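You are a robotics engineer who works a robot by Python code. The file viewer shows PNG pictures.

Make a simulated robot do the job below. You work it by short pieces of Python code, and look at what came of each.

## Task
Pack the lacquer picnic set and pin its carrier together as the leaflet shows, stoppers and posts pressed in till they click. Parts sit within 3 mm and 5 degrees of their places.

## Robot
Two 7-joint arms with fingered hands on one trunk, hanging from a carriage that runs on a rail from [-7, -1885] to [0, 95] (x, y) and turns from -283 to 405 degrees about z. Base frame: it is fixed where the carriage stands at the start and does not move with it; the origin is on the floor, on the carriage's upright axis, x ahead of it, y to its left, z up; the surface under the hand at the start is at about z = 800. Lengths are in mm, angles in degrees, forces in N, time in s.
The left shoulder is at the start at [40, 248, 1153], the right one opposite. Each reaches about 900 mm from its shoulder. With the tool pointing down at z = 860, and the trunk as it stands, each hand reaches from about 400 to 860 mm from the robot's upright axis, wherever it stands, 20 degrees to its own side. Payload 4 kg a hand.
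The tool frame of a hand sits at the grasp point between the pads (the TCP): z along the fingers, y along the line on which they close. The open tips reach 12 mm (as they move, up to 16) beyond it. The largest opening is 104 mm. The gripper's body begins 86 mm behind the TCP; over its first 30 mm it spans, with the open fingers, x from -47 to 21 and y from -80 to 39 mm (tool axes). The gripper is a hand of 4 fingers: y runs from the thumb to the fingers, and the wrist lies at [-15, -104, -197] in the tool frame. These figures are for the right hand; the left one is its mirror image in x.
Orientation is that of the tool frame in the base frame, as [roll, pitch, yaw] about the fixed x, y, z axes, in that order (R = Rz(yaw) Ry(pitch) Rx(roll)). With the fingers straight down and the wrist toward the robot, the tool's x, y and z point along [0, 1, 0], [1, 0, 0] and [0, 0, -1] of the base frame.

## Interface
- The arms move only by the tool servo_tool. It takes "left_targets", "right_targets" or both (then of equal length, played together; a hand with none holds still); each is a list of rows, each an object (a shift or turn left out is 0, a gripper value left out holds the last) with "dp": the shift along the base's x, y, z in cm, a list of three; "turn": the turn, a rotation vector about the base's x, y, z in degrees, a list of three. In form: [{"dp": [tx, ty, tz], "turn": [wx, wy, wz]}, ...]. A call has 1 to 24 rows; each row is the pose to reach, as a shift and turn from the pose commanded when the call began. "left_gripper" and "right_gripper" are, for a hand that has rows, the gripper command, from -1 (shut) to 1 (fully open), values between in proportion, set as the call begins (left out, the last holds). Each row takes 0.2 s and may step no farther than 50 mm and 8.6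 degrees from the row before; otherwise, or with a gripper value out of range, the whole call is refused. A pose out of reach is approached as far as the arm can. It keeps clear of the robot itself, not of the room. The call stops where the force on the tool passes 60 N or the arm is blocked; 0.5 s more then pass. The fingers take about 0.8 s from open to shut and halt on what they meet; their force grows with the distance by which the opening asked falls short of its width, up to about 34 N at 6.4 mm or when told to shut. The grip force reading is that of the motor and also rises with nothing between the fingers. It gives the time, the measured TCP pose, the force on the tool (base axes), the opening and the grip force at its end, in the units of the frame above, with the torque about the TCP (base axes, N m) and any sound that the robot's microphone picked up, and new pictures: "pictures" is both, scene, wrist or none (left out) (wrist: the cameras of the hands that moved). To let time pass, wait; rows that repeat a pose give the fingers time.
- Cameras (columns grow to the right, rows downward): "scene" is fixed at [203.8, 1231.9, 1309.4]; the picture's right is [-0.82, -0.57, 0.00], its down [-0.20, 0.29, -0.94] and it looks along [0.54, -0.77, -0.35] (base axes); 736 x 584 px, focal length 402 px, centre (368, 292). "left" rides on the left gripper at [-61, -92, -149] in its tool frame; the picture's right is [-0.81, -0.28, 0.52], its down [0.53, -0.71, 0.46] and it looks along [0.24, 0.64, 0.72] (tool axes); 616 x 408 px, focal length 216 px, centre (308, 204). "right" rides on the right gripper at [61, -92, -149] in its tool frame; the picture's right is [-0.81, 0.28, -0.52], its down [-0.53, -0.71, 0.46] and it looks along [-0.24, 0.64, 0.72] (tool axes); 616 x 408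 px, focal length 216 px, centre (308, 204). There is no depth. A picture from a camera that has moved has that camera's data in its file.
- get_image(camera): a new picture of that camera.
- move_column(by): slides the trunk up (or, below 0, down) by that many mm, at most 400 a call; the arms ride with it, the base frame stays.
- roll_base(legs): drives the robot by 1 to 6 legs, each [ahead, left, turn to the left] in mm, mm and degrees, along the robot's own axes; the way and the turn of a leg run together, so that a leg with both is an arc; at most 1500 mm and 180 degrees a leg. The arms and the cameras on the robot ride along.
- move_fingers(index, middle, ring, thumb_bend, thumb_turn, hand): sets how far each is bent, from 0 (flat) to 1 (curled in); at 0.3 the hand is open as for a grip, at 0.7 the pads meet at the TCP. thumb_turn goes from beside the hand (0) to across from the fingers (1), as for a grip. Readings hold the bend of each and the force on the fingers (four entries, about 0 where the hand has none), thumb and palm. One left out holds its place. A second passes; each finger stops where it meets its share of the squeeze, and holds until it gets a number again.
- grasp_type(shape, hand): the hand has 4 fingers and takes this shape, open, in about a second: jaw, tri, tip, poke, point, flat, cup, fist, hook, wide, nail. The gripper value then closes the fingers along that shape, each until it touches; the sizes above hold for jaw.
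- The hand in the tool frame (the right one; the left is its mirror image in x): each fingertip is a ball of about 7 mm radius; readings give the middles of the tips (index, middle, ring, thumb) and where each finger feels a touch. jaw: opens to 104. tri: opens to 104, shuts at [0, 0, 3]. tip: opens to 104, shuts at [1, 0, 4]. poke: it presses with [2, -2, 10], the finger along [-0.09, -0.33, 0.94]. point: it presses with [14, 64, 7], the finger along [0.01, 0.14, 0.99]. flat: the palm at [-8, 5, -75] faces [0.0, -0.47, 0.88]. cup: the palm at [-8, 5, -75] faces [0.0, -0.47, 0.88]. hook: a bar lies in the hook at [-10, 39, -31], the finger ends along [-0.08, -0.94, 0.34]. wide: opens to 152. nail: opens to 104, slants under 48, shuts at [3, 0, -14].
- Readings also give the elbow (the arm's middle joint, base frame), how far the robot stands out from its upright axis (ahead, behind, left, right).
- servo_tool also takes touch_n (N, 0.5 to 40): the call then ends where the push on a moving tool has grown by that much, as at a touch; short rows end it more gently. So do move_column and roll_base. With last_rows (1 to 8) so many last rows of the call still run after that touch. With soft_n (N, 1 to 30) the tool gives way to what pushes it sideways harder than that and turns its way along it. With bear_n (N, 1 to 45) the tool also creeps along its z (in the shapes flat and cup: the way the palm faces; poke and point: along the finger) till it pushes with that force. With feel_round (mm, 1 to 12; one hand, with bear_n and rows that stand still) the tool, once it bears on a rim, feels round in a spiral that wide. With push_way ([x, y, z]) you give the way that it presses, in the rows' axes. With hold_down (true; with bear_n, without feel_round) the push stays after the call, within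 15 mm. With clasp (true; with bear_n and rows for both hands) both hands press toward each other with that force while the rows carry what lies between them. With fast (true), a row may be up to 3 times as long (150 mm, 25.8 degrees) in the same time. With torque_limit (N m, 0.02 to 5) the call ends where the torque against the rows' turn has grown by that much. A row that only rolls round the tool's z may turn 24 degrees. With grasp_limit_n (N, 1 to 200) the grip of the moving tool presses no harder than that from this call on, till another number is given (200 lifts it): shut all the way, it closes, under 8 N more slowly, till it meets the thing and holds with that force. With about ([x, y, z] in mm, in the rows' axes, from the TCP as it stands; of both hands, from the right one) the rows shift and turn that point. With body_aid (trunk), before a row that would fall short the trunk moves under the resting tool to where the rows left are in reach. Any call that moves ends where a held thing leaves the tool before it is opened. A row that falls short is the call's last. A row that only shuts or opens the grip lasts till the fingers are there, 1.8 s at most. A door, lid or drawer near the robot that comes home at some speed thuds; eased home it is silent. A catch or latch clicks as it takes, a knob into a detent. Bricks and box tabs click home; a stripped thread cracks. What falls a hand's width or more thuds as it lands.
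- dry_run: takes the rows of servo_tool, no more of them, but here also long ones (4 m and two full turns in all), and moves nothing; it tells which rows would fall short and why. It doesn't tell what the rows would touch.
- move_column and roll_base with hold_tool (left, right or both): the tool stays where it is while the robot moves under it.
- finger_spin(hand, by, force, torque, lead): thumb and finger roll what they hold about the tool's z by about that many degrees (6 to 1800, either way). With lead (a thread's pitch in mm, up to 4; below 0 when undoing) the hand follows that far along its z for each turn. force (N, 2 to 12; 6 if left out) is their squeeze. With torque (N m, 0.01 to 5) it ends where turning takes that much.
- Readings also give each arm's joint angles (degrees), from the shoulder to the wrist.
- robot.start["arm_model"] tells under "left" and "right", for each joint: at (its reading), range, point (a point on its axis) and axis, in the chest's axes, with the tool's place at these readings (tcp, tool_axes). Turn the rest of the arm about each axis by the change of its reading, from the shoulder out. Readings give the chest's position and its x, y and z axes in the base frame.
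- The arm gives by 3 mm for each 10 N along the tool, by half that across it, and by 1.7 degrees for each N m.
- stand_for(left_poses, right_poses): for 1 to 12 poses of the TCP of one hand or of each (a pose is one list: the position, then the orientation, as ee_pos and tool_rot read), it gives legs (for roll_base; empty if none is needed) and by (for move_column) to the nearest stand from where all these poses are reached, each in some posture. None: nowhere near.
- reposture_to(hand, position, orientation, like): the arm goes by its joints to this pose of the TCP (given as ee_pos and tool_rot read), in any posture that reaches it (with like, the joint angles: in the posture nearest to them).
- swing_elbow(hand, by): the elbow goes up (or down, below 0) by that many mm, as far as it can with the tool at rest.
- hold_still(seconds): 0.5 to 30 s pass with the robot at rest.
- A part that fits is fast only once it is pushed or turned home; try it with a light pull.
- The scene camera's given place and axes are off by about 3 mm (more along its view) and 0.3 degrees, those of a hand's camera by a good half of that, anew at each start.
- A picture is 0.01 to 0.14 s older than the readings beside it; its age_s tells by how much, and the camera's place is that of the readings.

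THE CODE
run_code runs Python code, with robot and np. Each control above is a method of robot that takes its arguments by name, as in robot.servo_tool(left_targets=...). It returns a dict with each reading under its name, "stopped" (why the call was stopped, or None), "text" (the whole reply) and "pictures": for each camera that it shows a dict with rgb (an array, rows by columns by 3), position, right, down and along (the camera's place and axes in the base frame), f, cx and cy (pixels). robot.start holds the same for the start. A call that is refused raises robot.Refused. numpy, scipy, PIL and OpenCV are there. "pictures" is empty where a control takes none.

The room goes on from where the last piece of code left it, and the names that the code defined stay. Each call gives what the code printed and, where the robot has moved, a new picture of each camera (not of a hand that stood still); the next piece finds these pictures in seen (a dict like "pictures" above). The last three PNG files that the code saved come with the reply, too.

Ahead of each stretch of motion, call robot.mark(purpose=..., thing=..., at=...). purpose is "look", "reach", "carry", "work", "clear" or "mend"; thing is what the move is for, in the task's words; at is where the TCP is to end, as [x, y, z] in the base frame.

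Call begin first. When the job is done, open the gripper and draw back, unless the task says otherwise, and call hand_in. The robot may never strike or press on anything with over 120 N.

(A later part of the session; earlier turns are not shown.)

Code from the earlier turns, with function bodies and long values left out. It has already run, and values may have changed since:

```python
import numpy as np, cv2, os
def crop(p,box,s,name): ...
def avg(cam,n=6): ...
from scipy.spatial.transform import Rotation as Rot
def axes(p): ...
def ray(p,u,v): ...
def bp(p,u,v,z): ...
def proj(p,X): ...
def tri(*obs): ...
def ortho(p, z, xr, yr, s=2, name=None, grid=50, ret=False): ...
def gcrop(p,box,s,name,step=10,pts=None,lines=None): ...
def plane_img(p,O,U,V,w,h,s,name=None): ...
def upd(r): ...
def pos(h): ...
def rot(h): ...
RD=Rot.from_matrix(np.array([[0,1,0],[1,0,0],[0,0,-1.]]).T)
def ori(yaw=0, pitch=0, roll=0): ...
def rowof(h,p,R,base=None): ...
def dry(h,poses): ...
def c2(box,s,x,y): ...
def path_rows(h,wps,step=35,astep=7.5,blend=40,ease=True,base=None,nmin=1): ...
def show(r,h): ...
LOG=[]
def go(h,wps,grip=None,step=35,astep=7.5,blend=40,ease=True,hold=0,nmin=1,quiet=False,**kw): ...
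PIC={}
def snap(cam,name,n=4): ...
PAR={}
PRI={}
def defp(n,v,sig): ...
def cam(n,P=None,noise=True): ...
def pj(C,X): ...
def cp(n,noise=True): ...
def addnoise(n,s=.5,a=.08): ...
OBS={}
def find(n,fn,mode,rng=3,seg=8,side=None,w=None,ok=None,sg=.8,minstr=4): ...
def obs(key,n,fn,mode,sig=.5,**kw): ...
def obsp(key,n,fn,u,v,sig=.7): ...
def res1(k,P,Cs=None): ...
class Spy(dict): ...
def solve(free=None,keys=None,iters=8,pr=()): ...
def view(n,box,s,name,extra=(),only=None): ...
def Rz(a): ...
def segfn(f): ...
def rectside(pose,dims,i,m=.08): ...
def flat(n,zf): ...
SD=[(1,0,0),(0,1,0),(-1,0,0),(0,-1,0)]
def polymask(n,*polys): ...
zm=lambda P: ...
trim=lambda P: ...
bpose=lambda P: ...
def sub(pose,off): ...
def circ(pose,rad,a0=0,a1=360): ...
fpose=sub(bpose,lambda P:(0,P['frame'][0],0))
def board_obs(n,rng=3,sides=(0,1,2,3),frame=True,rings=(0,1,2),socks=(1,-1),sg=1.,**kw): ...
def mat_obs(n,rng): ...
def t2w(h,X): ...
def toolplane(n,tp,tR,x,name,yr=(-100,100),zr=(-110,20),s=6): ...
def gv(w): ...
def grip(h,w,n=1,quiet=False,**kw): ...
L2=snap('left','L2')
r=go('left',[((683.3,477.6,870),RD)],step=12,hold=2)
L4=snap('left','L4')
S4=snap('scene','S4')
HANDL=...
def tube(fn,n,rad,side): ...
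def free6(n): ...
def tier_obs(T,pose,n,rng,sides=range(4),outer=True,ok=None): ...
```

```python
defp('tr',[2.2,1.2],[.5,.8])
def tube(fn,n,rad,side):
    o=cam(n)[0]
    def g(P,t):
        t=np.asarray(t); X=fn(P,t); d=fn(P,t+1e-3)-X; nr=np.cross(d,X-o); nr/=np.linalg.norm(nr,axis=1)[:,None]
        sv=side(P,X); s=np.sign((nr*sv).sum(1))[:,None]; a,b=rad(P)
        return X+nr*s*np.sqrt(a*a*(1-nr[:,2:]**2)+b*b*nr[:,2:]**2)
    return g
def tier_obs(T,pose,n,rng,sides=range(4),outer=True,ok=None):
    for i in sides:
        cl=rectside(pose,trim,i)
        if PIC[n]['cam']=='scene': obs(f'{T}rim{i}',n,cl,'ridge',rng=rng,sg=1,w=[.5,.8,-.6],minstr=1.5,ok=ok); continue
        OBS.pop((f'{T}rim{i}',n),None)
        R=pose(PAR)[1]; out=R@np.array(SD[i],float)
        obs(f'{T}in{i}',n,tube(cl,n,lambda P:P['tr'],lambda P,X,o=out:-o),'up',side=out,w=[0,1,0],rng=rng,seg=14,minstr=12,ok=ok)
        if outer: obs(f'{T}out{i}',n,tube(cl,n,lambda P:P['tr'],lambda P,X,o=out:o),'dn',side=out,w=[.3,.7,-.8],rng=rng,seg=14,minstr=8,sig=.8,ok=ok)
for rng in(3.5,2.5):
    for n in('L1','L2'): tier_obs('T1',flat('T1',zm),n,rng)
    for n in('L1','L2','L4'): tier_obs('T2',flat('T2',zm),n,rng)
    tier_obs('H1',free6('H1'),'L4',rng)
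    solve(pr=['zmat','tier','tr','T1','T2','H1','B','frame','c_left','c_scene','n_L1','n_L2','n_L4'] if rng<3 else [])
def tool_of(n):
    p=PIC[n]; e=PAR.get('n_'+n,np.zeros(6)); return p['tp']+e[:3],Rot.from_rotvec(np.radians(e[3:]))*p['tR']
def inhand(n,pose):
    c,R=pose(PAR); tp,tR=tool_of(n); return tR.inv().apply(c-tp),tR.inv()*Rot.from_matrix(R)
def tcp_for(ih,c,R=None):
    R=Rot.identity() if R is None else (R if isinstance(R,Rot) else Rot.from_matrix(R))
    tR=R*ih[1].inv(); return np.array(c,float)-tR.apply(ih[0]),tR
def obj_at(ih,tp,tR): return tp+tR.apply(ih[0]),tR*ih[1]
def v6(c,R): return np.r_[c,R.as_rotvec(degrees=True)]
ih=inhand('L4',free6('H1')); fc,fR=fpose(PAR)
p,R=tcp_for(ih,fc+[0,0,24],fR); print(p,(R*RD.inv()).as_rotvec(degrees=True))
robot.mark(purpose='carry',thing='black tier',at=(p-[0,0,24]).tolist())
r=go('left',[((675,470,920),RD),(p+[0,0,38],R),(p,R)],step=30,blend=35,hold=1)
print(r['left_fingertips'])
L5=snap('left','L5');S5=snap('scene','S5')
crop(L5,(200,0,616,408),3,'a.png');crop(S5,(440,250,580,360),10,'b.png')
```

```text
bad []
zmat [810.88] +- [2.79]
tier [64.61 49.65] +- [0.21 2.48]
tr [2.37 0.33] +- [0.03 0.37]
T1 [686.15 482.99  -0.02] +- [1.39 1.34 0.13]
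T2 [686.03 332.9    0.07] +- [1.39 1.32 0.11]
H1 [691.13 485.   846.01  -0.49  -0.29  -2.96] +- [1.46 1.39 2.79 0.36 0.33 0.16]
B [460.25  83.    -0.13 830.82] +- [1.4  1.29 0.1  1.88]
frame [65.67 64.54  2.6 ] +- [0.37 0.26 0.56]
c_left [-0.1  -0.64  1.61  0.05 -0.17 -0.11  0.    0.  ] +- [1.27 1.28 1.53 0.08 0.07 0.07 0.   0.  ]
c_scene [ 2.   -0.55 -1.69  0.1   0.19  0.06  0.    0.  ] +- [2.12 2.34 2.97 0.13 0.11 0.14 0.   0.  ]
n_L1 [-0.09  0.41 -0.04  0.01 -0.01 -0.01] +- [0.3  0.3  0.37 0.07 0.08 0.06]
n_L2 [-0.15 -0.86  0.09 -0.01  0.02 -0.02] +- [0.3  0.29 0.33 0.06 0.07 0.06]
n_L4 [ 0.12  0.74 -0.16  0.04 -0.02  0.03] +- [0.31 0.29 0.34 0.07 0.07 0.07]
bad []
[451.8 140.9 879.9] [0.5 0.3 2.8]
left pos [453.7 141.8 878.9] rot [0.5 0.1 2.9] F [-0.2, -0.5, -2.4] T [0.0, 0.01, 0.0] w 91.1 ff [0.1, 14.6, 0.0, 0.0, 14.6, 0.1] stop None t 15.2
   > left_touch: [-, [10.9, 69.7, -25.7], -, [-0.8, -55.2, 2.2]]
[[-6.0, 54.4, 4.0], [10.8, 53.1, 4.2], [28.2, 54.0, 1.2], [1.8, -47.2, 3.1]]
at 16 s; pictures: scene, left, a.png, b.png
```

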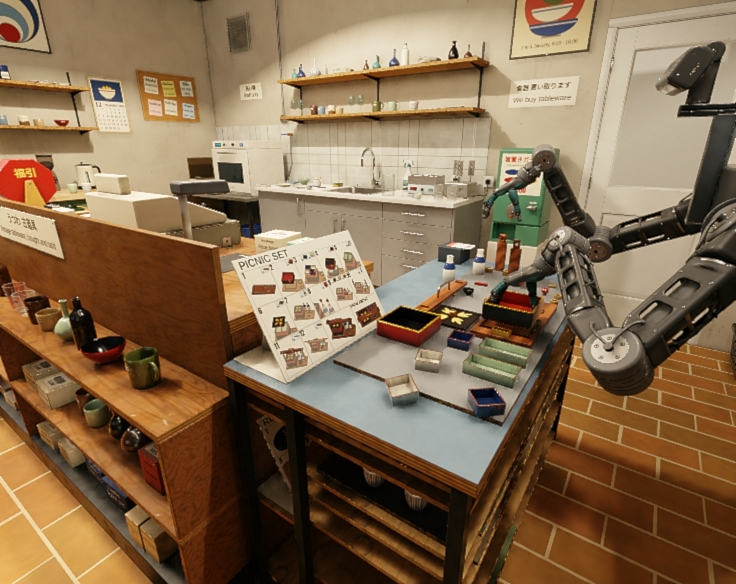

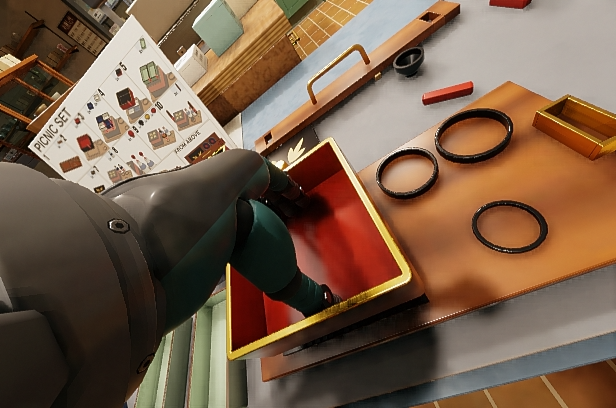

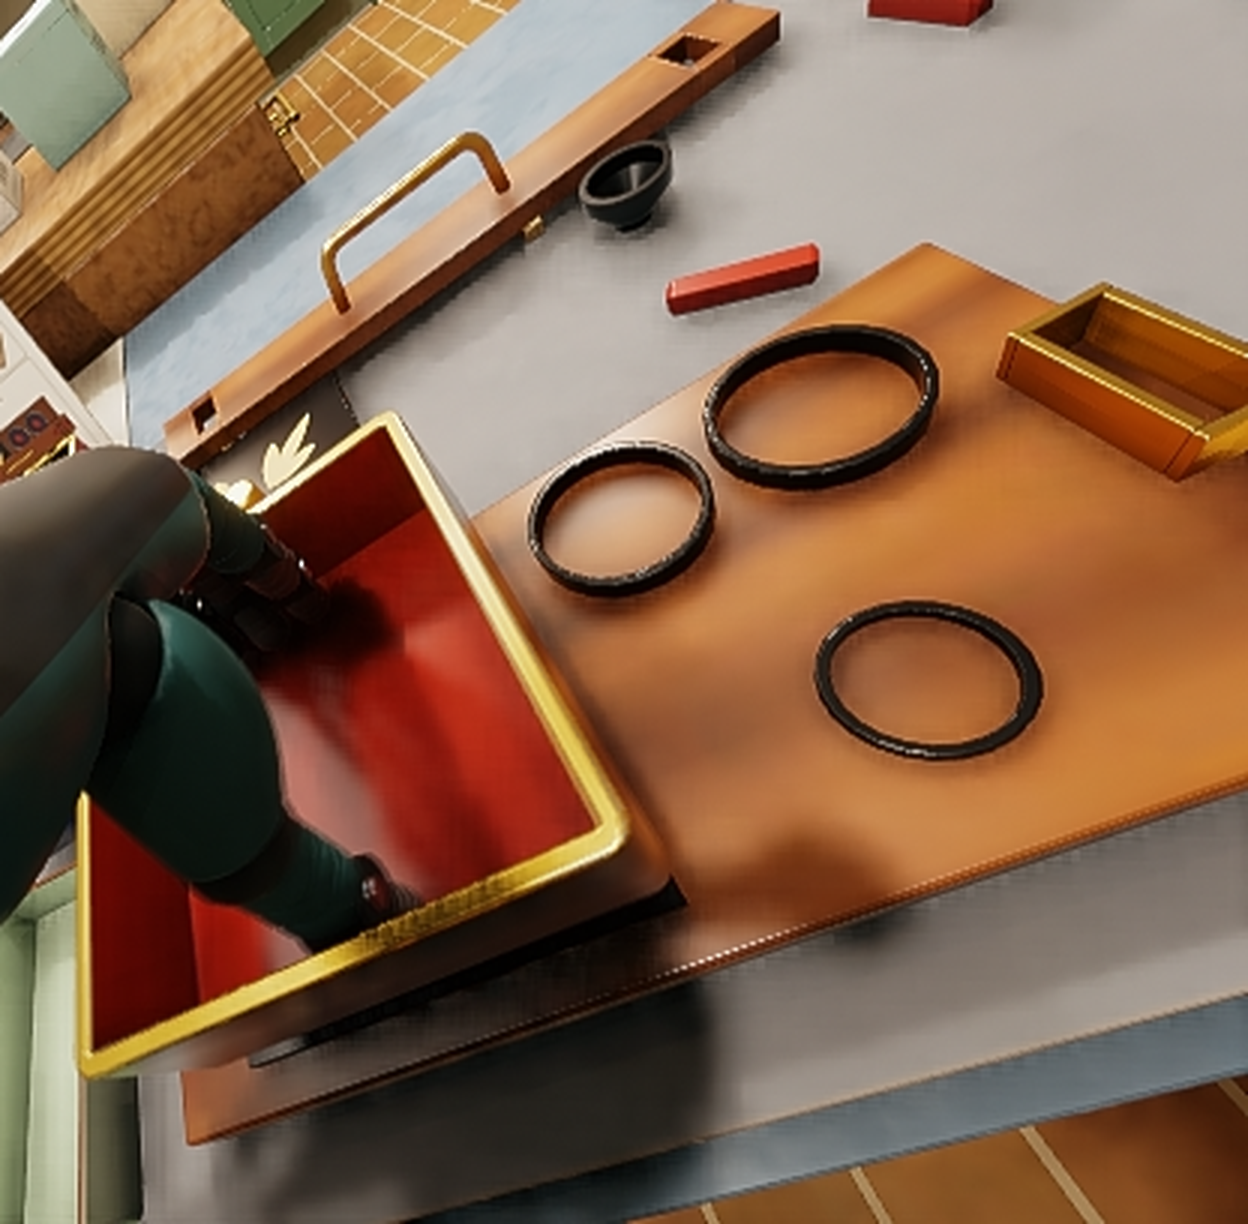

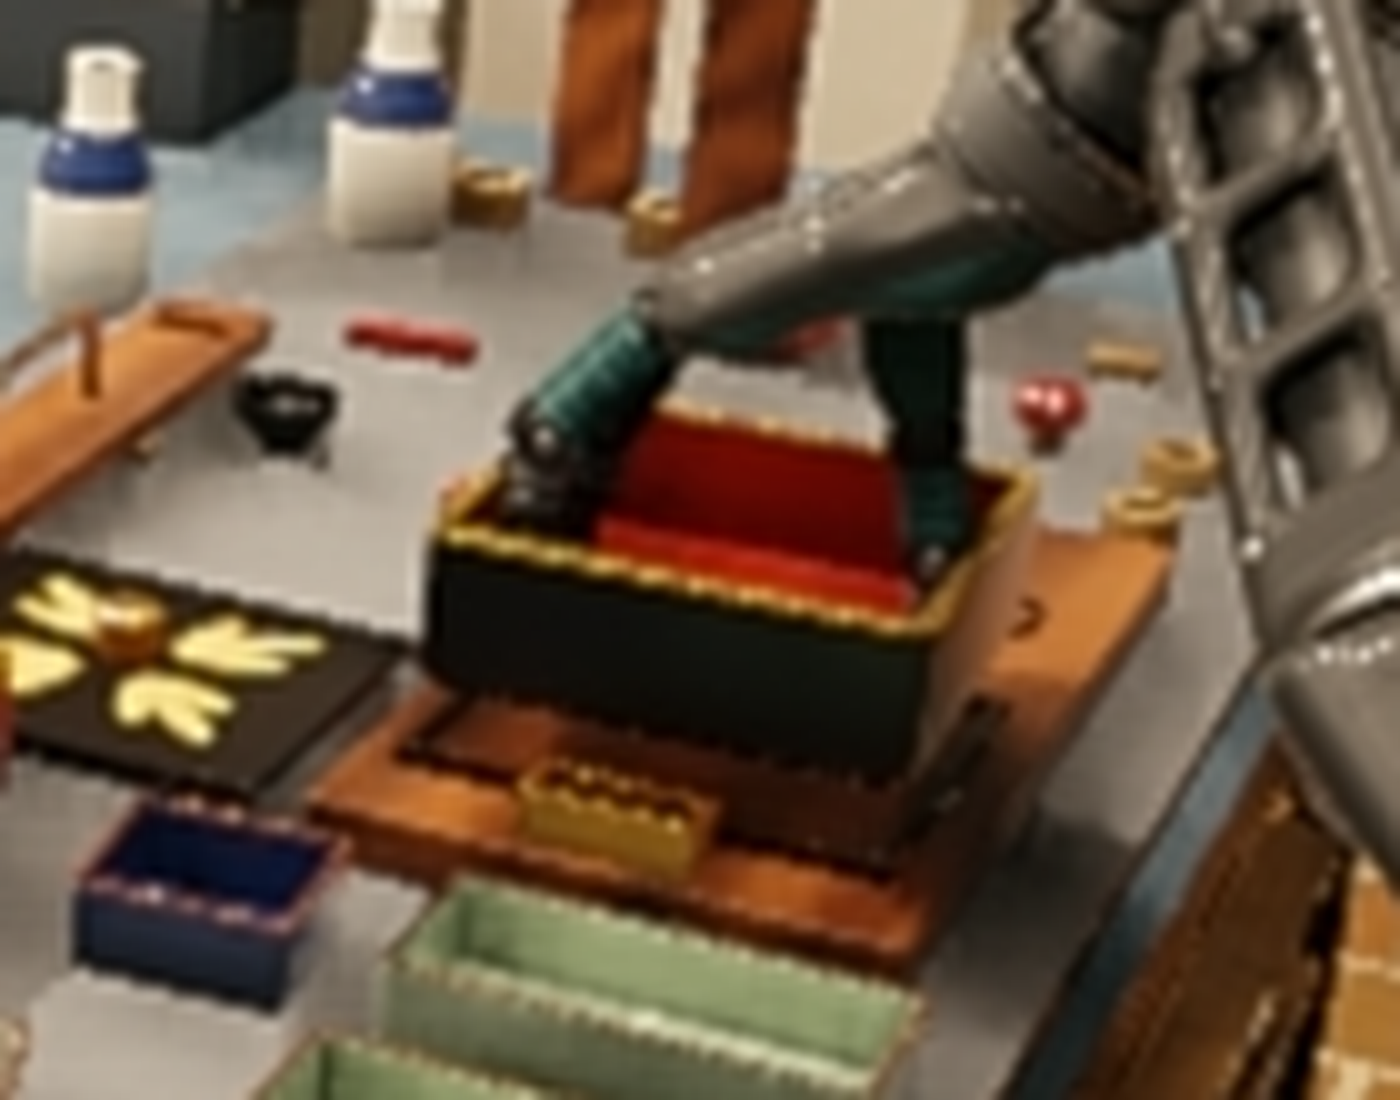

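```python
def band(fn,n,rad,sgn):
    """silhouette of a rectangular band about curve fn; sgn=+1/-1 picks the side"""
    o=cam(n)[0]
    def nrm(P,t):
        t=np.asarray(t); X=fn(P,t); d=fn(P,t+1e-3)-X; d/=np.linalg.norm(d,axis=1)[:,None]; nr=np.cross(d,X-o); nr/=np.linalg.norm(nr,axis=1)[:,None]; return X,d,nr*sgn
    def g(P,t):
        X,d,nr=nrm(P,t); a,b=rad(P); hz=np.cross(d,[0,0,1.]); 
        return X+nr*(a*np.abs((nr*hz).sum(1))+b*np.abs(nr[:,2]))[:,None]
    return g,nrm
def band_obs(key,n,fn,rad,rng,w=[1,0,-.3],dark=True,**kw):
    OBS.pop((key,n),None)
    for sgn in(1,-1):
        g,nrm=band(fn,n,rad,sgn); nr=nrm(PAR,np.linspace(0,1,400))[2]
        obs(key+'ab'[sgn>0],n,g,'up' if dark else 'dn',side=lambda X,nr=nr:nr,w=w,rng=rng,**kw)
defp('rw',[1.3,1.3,1.7],.5)
def board_obs2(n,rng=3,sides=(0,1,2,3),frame=range(4),rings=(0,1,2),**kw):
    for i in sides: obs(f'Bside{i}',n,rectside(bpose,lambda P:(*P['bdim'],0),i,.04),'dn',side=SD[i],w=[1,0,-1],rng=rng,seg=14,minstr=8,**kw)
    for i in frame: band_obs(f'Bframe{i}',n,rectside(fpose,lambda P:(P['frame'][1],P['frame'][1],P['frame'][2]),i),lambda P:(P['rw'][2],P['frame'][2]),rng,seg=14,minstr=8,**kw)
    for j in rings:
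        if j<2: band_obs(f'Bring{j}',n,circ(sub(bpose,lambda P,j=j:(P['ring'][0],P['ring'][1+j],P['ring'][4])),lambda P:P['ring'][3]),lambda P:(P['rw'][0],P['ring'][4]),rng,seg=12,minstr=8,**kw)
        else: band_obs('Bcring',n,circ(sub(bpose,lambda P:(P['cring'][0],P['cring'][1],P['cring'][3])),lambda P:P['cring'][2]),lambda P:(P['rw'][1],P['cring'][3]),rng,seg=12,minstr=8,**kw)
PRI['frame'][1][2]=1.5;PRI['cring'][1][3]=1.5
polymask('L5',HANDL); tiermask=cv2.dilate(cv2.fillPoly(np.zeros((408,616),np.uint8),[np.array([(225,260),(280,165),(330,135),(360,175),(425,292),(228,362)],np.int32)],1),np.ones((5,5),np.uint8))>0
def notin(m): return lambda uv,X:~m[np.clip(uv[:,1],0,m.shape[0]-1).astype(int),np.clip(uv[:,0],0,m.shape[1]-1).astype(int)]
sockmask=cv2.fillPoly(np.zeros((408,616),np.uint8),[np.array([(528,125),(535,105),(568,90),(616,110),(616,165)],np.int32)],1)>0
defp('H1b',v6(*obj_at(ih,pos('left'),rot('left'))),[9,9,9,6,6,6])
for rng in(7,3.5,2.5):
    board_obs2('L0',min(rng,2.5),sides=()); board_obs2('R0',min(rng,2.5),sides=(),frame=(),rings=(0,1))
    board_obs2('L5',min(rng,4),sides=(0,1,3),frame=(2,),ok=notin(tiermask|sockmask)); mat_obs('L5',3)
    tier_obs('H1b',free6('H1b'),'L5',rng,outer=rng<5)
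    solve(pr=['zmat','tier','H1b','B','bdim','frame','ring','cring','rw','c_left','c_right','c_scene','n_L5'] if rng<3 else [])
view('L5',(200,60,616,408),3.5,'a.png');
```

```text
bad [('Bring0a', 'L5', 0.59, 1.01)]
bad [('Bring0a', 'L5', 0.6, 1.02)]
zmat [813.06] +- [1.93]
tier [64.58 49.31] +- [0.19 1.54]
H1b [460.14 146.26 856.11  -1.47  -0.08   0.17] +- [1.42 1.29 2.08 0.48 0.45 0.14]
B [459.47  82.32   0.01 833.1 ] +- [1.29 1.19 0.08 1.58]
bdim [ 79.67 164.66] +- [0.36 0.44]
frame [65.91 64.62  2.48] +- [0.29 0.19 0.5 ]
ring [  42.08  -42.61 -104.54   26.11    4.25] +- [0.3  0.22 0.3  0.09 0.16]
cring [-40.03 -73.3   18.35   1.69] +- [0.29 0.29 0.08 0.3 ]
rw [1.27 1.39 2.15] +- [0.07 0.1  0.13]
c_left [-0.24 -1.25 -0.29  0.08 -0.17 -0.1   0.    0.  ] +- [1.18 1.22 1.45 0.07 0.06 0.06 0.   0.  ]
c_right [-2.17  1.84  2.24 -0.02 -0.09 -0.04  0.    0.  ] +- [1.32 1.28 1.63 0.15 0.15 0.14 0.   0.  ]
c_scene [ 2.76 -1.64 -1.51  0.13  0.2   0.05  0.    0.  ] +- [2.06 2.29 2.61 0.13 0.1  0.12 0.   0.  ]
n_L5 [-0.1  -0.26 -0.04  0.04  0.01 -0.06] +- [0.35 0.4  0.41 0.07 0.07 0.06]
bad [('Bring0a', 'L5', 0.58, 0.99)]
at 16 s; pictures: a.png
```

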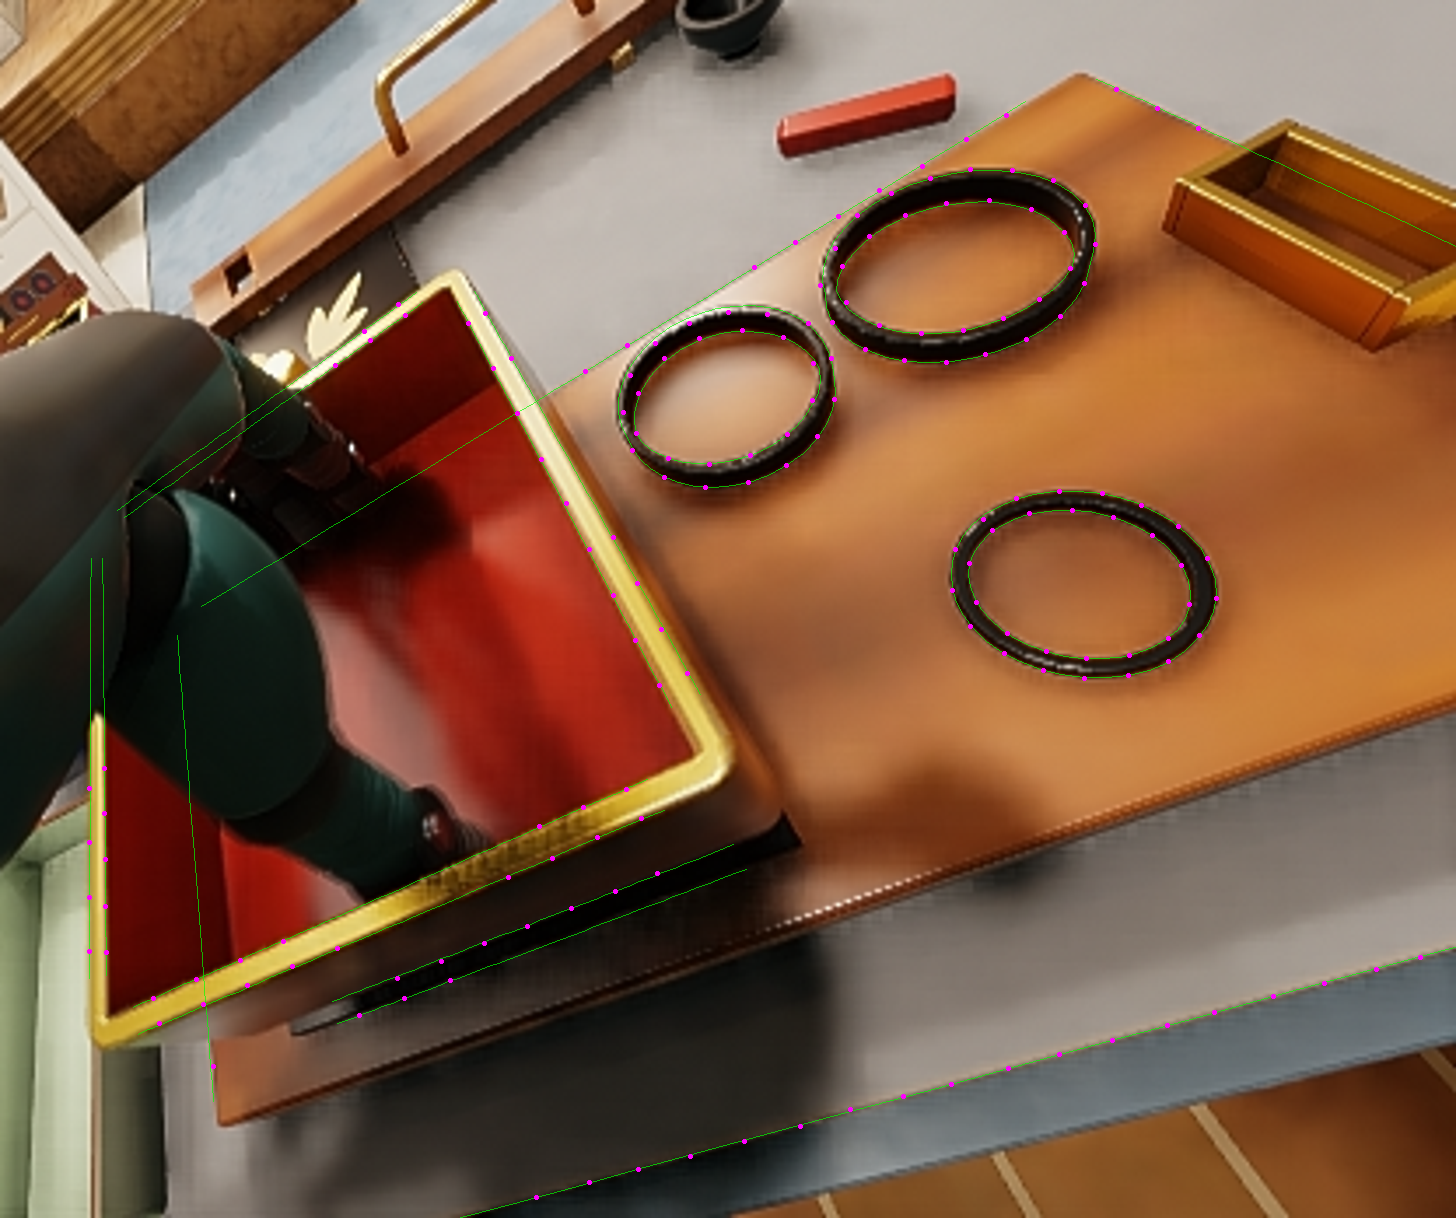

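```python
def fix(n,pose,c,R=None):
    """TCP pose (in terms of the reading of picture n) that takes the held thing to c,R"""
    p,tR=tcp_for(inhand(n,pose),c,R); e=PAR.get('n_'+n,np.zeros(6))
    return p-e[:3],Rot.from_rotvec(np.radians(e[3:])).inv()*tR
fc,fR=fpose(PAR)
p,R=fix('L5',free6('H1b'),fc,fR); print(p,(R*RD.inv()).as_rotvec(degrees=True))
r=go('left',[(p+[0,0,11],R),(p-[0,0,3],R)],step=4,astep=2,blend=3,touch_n=3,hold=0)
print(r['left_fingertips'])
L6=snap('left','L6');S6=snap('scene','S6')
crop(L6,(200,60,616,408),3.5,'a.png');crop(S6,(460,270,570,350),12,'b.png')
```

```text
[453.  143.2 855.8] [2.  0.2 2.7]
left pos [453.9 143.8 856.6] rot [1.8 0.  3. ] F [0.6, -0.5, 0.6] T [-0.03, -0.07, -0.03] w 90.6 ff [0.0, 18.4, 0.0, 0.0, 18.4, 0.0] stop stopped in row 8 (left hand): the force on the tool changed by as much as was asked; the commanded pose now lies on the row's line, as far along as the tool got t 18.0
   > left_touch: [-, [9.7, 69.7, -26.5], -, [2.4, -55.3, -18.1]]
[[-6.0, 54.4, 4.0], [10.8, 53.1, 4.2], [28.2, 54.0, 1.2], [1.8, -46.6, 3.9]]
at 18 s; pictures: scene, left, a.png, b.png
```

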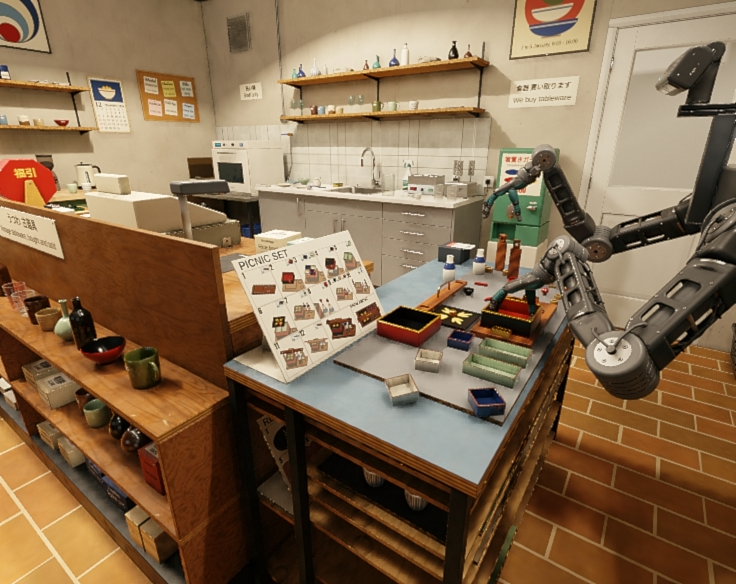

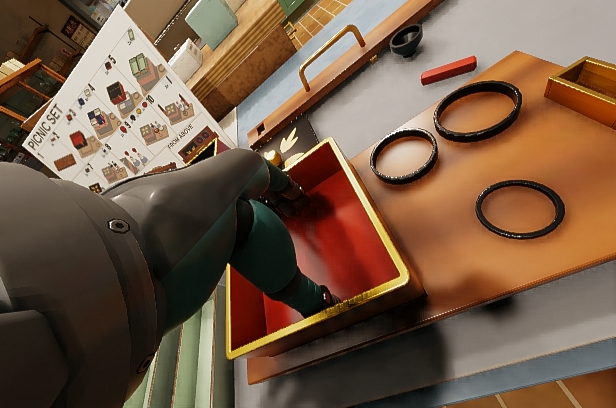

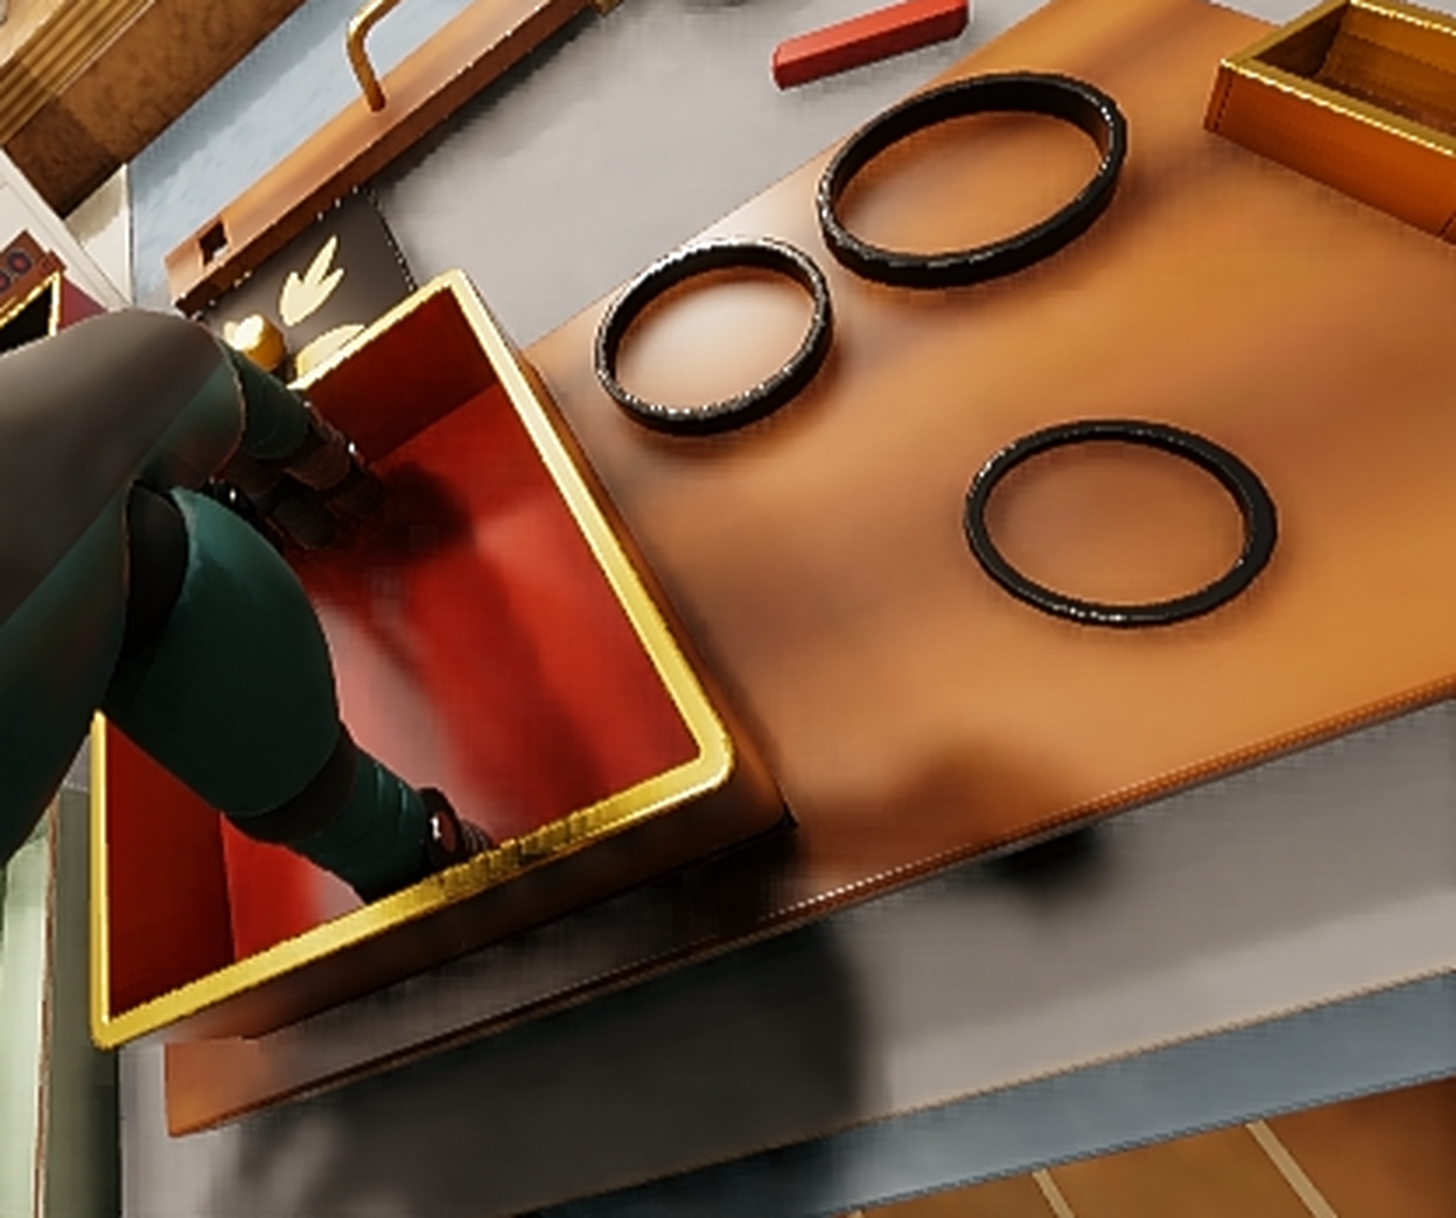

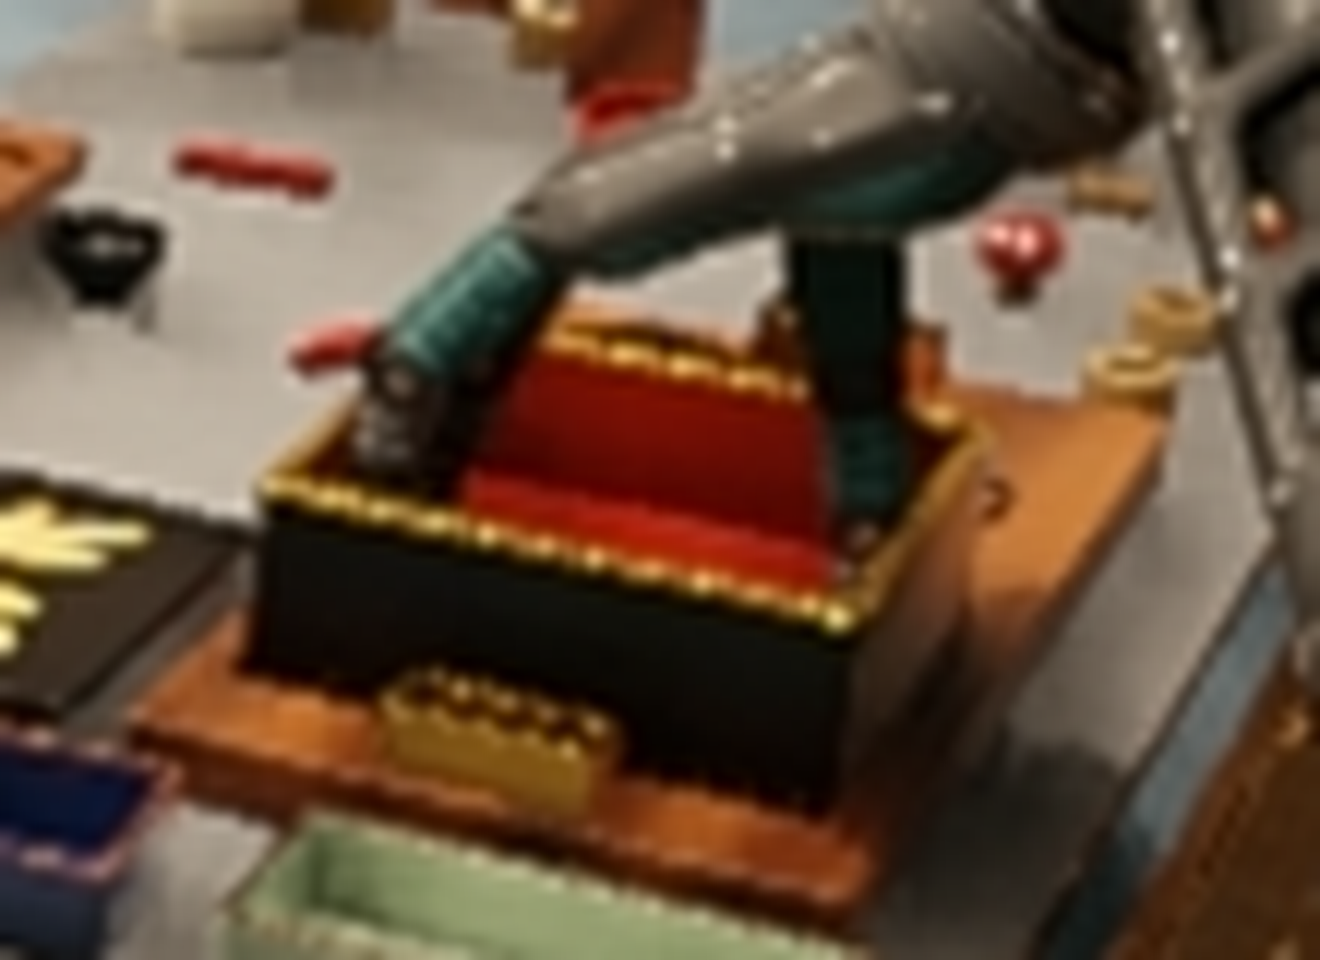

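```python
polymask('L6',HANDL)
defp('H1c',np.r_[fc,0,0,0],[9,9,9,6,6,6])
sockmask6=cv2.fillPoly(np.zeros((408,616),np.uint8),[np.array([(540,100),(545,75),(580,55),(616,60),(616,135)],np.int32)],1)>0
for rng in(4,2.5):
    board_obs2('L6',rng,sides=(0,1,3),frame=(),ok=notin(tiermask|sockmask6)); mat_obs('L6',3)
    tier_obs('H1c',free6('H1c'),'L6',rng)
    solve(pr=['zmat','H1c','B','frame','c_left','n_L6'] if rng<3 else [])
ortho(cp('L0'),843,(340,640),(260,680),3.5,'a.png',grid=20)
ortho(cp('S0'),843,(340,640),(260,680),3.5,'b.png',grid=20)
crop(L2,(330,310,500,408),8,'c.png')
```

```text
bad [('Bring0a', 'L5', 0.59, 0.99), ('Bring0a', 'L6', 0.75, 1.22), ('H1cout3', 'L6', -0.43, 1.3)]
zmat [813.5] +- [1.81]
H1c [460.06 148.13 833.81   0.56  -0.66   0.38] +- [1.39 1.25 1.92 0.5  0.46 0.14]
B [459.06  81.94   0.05 833.26] +- [1.24 1.13 0.08 1.49]
frame [65.88 64.61  2.43] +- [0.28 0.18 0.5 ]
c_left [ 0.24 -1.24 -0.59  0.07 -0.18 -0.08  0.    0.  ] +- [1.14 1.19 1.39 0.06 0.06 0.05 0.   0.  ]
n_L6 [ 0.17 -0.1  -0.26  0.05  0.   -0.02] +- [0.3  0.32 0.35 0.06 0.07 0.05]
bad [('Bring0a', 'L5', 0.59, 1.0), ('Bring0a', 'L6', 0.62, 1.04)]
at 18 s; pictures: a.png, b.png, c.png
```

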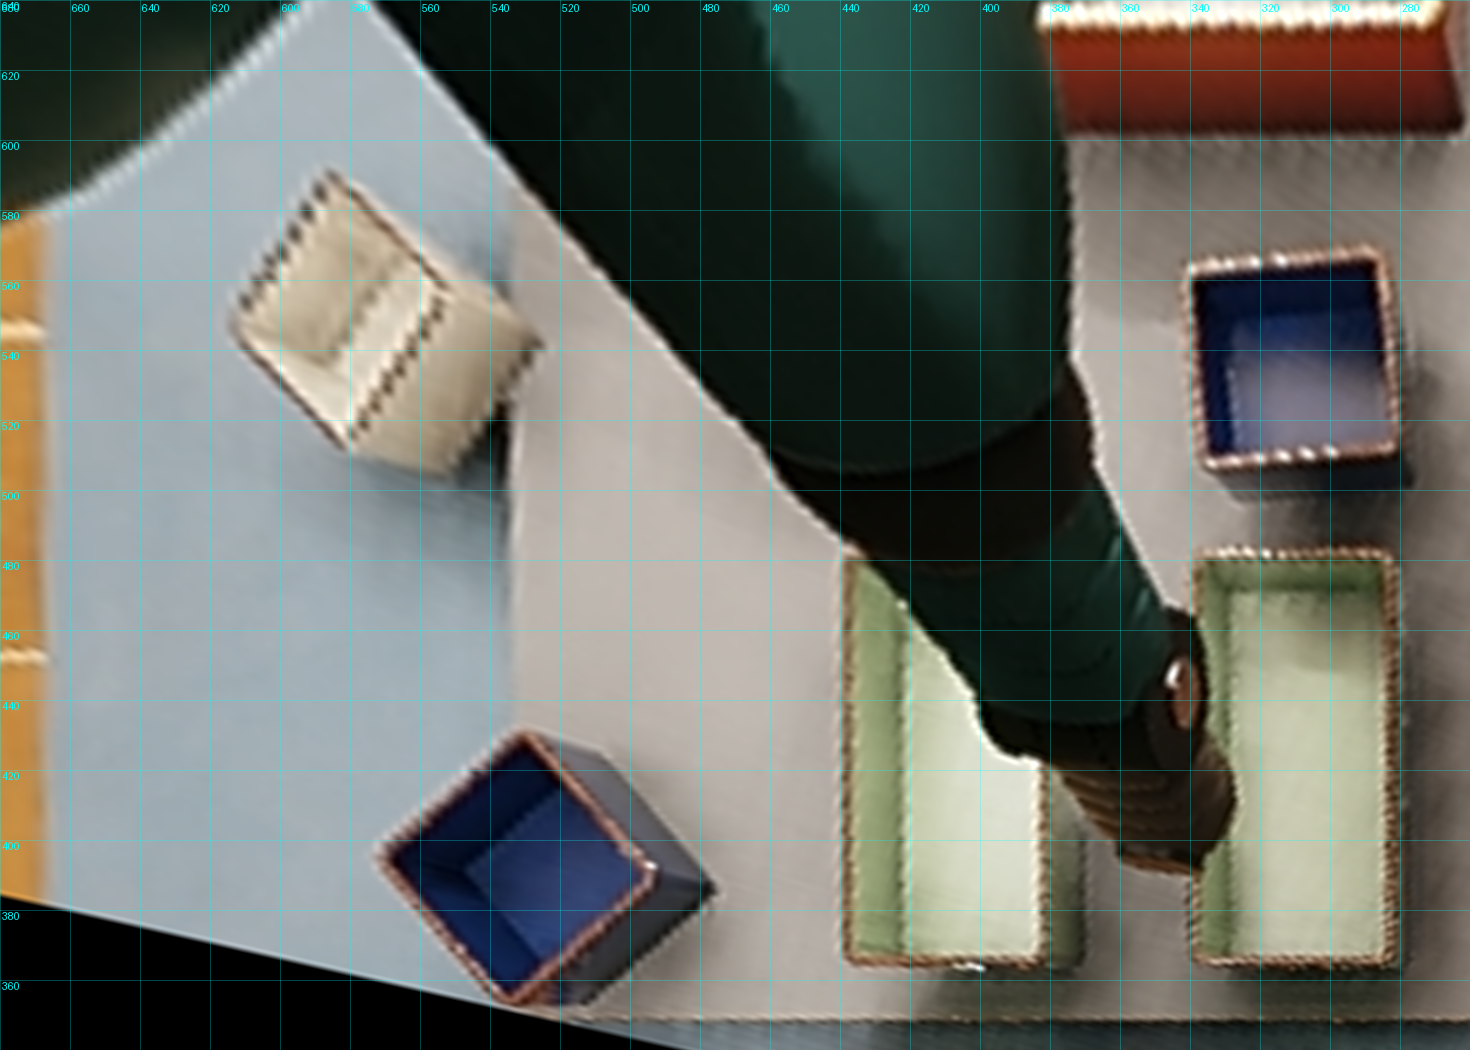

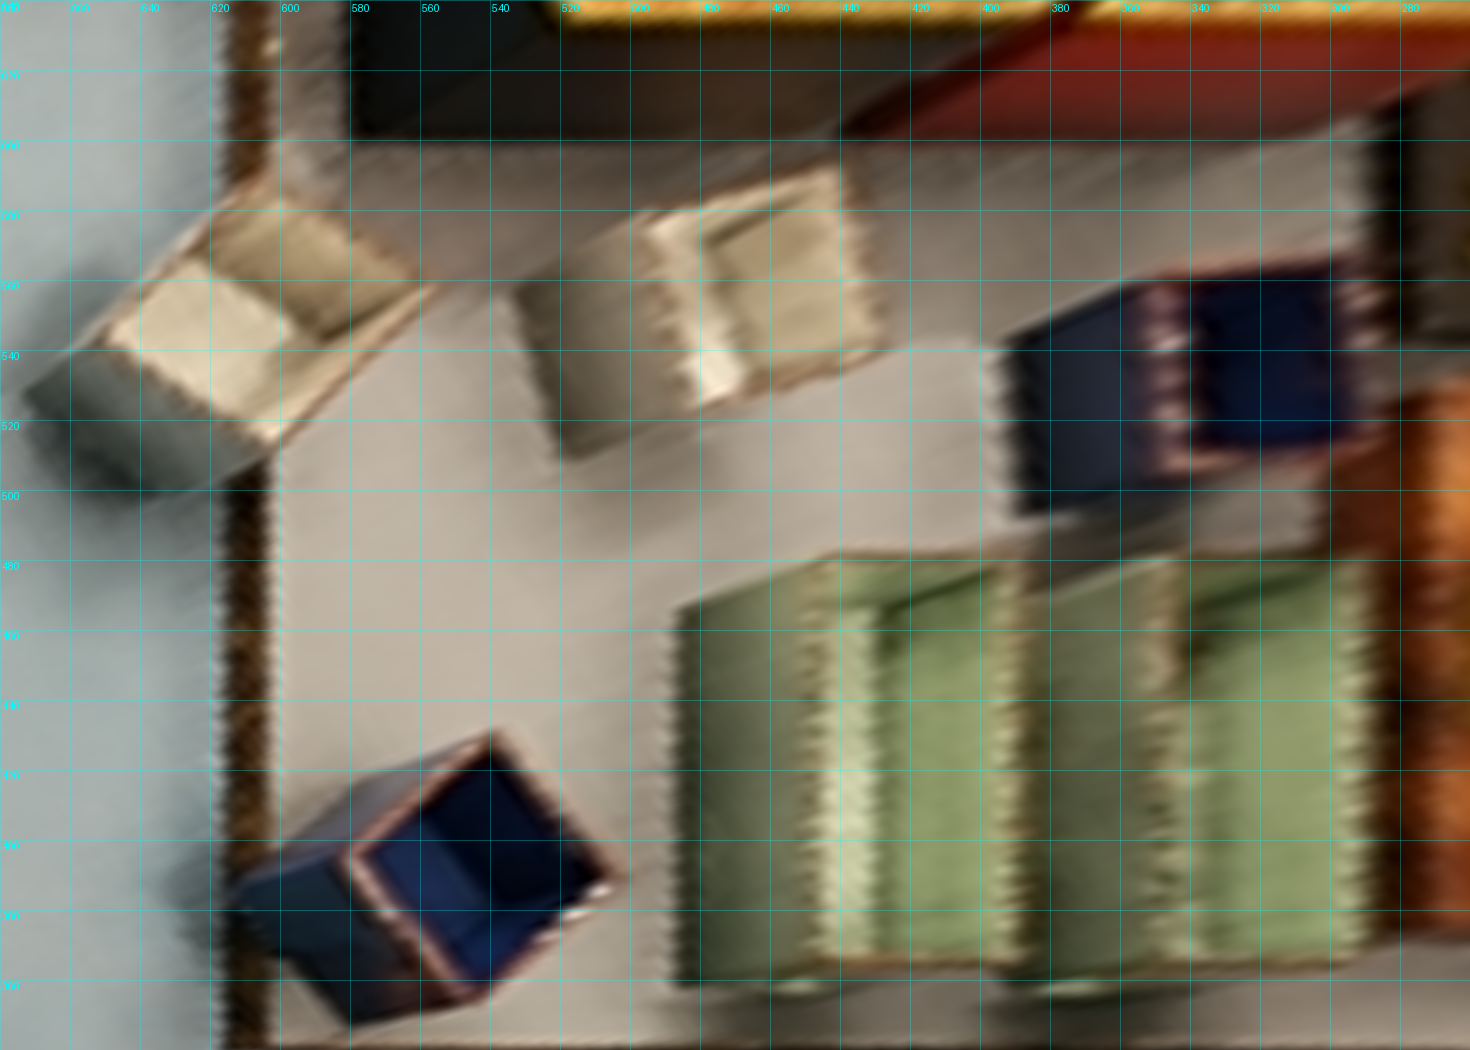

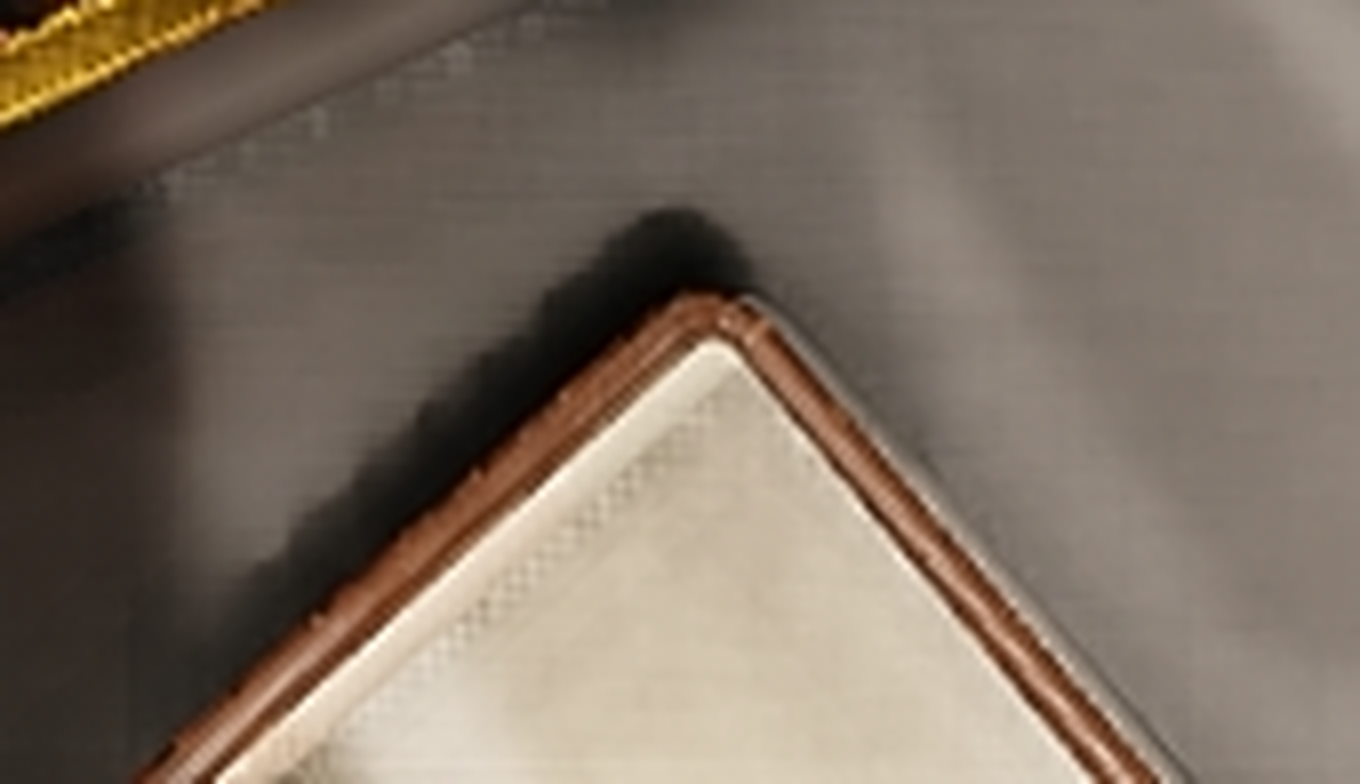

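```python
defp('dish',[28,34],[2,4]);defp('gdish',[58.5,28],[3,2])
drim=lambda P:(P['dish'][0],P['dish'][0],P['dish'][1]); grim=lambda P:(P['gdish'][0],P['gdish'][1],P['dish'][1])
defp('DB1',[535,310,-4.5],[5,5,5]);defp('DW1',[555,462,-15],[6,6,6]);defp('DB2',[392,532,38],[6,6,6]);defp('G1',[423,308,0],[5,5,3]);defp('G2',[423,409,0],[5,5,3])
defp('DW2',[551,580,808,-15,0,40],[12,12,8,10,10,10])
def eul6(n): return lambda P:(P[n][:3],Rot.from_rotvec(np.radians([P[n][3],P[n][4],0])).as_matrix()@Rz(P[n][5]))
# corners of the leaning dish by hand
def o2w(x,y,z=843): return np.array([640-y/3.5,680-x/3.5,z])
cl=[(330,170),(232,328),(345,447),(450,292)]; cs=[(268,178),(105,342),(272,445),(438,285)]
Xs=[tri((cp('L0'),*pj(cam('L0'),o2w(*a))),(cp('S0'),*pj(cam('S0'),o2w(*b)))) for a,b in zip(cl,cs)]
for X in Xs: print(X)
Xs=np.array([X[0] for X in Xs]); cen=Xs.mean(0); nrm=np.cross(Xs[2]-Xs[0],Xs[3]-Xs[1]); nrm/=np.linalg.norm(nrm)*np.sign(nrm[2]); print(cen,nrm*100,np.degrees(np.arccos(nrm[2])))
e=Xs[0]-Xs[1]+Xs[3]-Xs[2]; print(np.degrees(np.arctan2(e[1],e[0])))
defp('DW2',np.r_[cen-nrm*34,-np.degrees(nrm[1]),np.degrees(nrm[0]),np.degrees(np.arctan2(e[1],e[0]))],[5,5,5,6,6,6])
def dish_obs(D,pose,n,rng,dims=drim,sg=1.,sides=range(4),**kw):
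    for i in sides: obs(f'{D}r{i}',n,rectside(pose,dims,i,.1),'ridge',rng=rng,sg=sg,w=[1,-1,0],minstr=.8,seg=8 if sg<1.5 else 14,**kw)
for rng in(3,1.8):
    for D in('DB1','DB2'):
        for n in('S0','L0'): dish_obs(D,flat(D,zm),n,rng)
    for D in('G1','G2'):
        for n in('S0','L0'): dish_obs(D,flat(D,zm),n,rng,dims=grim)
    for n in('S0','L0'): dish_obs('DW2',eul6('DW2'),n,rng*.7)
    dish_obs('DW1',flat('DW1',zm),'S0',rng)
    for n in('L1','L2','L4'): dish_obs('DW1',flat('DW1',zm),n,rng*2.5,sg=2)
    solve(pr=['zmat','dish','gdish','DB1','DB2','DW1','DW2','G1','G2','c_left','c_scene'] if rng<3 else [])
view('L0',(205,220,405,408),6,'a.png');view('S0',(375,325,540,425),9,'b.png');
```

```text
(array([595.9, 593.2, 835.6]), [[0.1, 0.2], [-0.2, -0.2]])
(array([554.2, 630.6, 827.6]), [[0.1, 0.2], [-0.2, -0.2]])
(array([517.5, 591.1, 834.2]), [[-0.2, -0.4], [0.4, 0.3]])
(array([558.5, 553.4, 841.5]), [[-0.2, -0.4], [0.3, 0.3]])
[556.5 592.1 834.7] [-2.2 17.6 98.4] 10.19776035626675
-42.255585500757874
bad [('Bring0a', 'L5', 0.58, 0.99), ('Bring0a', 'L6', 0.61, 1.04), ('DB1r1', 'S0', -3.62, 3.62), ('DB1r3', 'S0', -1.23, 1.23), ('G1r2', 'S0', -0.96, 0.96), ('G1r3', 'S0', -0.74, 0.99), ('DW1r2', 'S0', -3.77, 3.77), ('DW1r3', 'S0', 0.93, 1.61), ('DW1r1', 'L1', -4.19, 4.19), ('DW1r3', 'L1', -0.91, 0.91)]
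zmat [814.87] +- [1.64]
dish [27.42 35.74] +- [0.18 1.34]
gdish [57.14 27.81] +- [0.29 0.29]
DB1 [533.63 308.82   4.76] +- [1.17 1.11 1.36]
DB2 [390.79 526.13  40.76] +- [1.15 1.27 1.17]
DW1 [553.93 467.42 -21.68] +- [1.95 2.3  4.72]
DW2 [557.52 585.46 799.26 -10.85  -0.23 -42.46] +- [1.39 1.44 1.76 1.14 1.14 1.9 ]
G1 [422.16 309.04   0.25] +- [1.11 1.1  0.51]
G2 [422.03 406.26   0.2 ] +- [1.15 1.16 0.71]
c_left [-0.05 -1.29 -0.53  0.07 -0.19 -0.07  0.    0.  ] +- [1.05 1.08 1.29 0.06 0.06 0.05 0.   0.  ]
c_scene [ 2.72 -0.79  0.91  0.17  0.23  0.07  0.    0.  ] +- [1.89 2.21 2.35 0.12 0.09 0.11 0.   0.  ]
bad [('Bring0a', 'L5', 0.59, 0.99), ('Bring0a', 'L6', 0.62, 1.04), ('G1r2', 'S0', -1.2, 1.2)]
at 18 s; pictures: a.png, b.png
```

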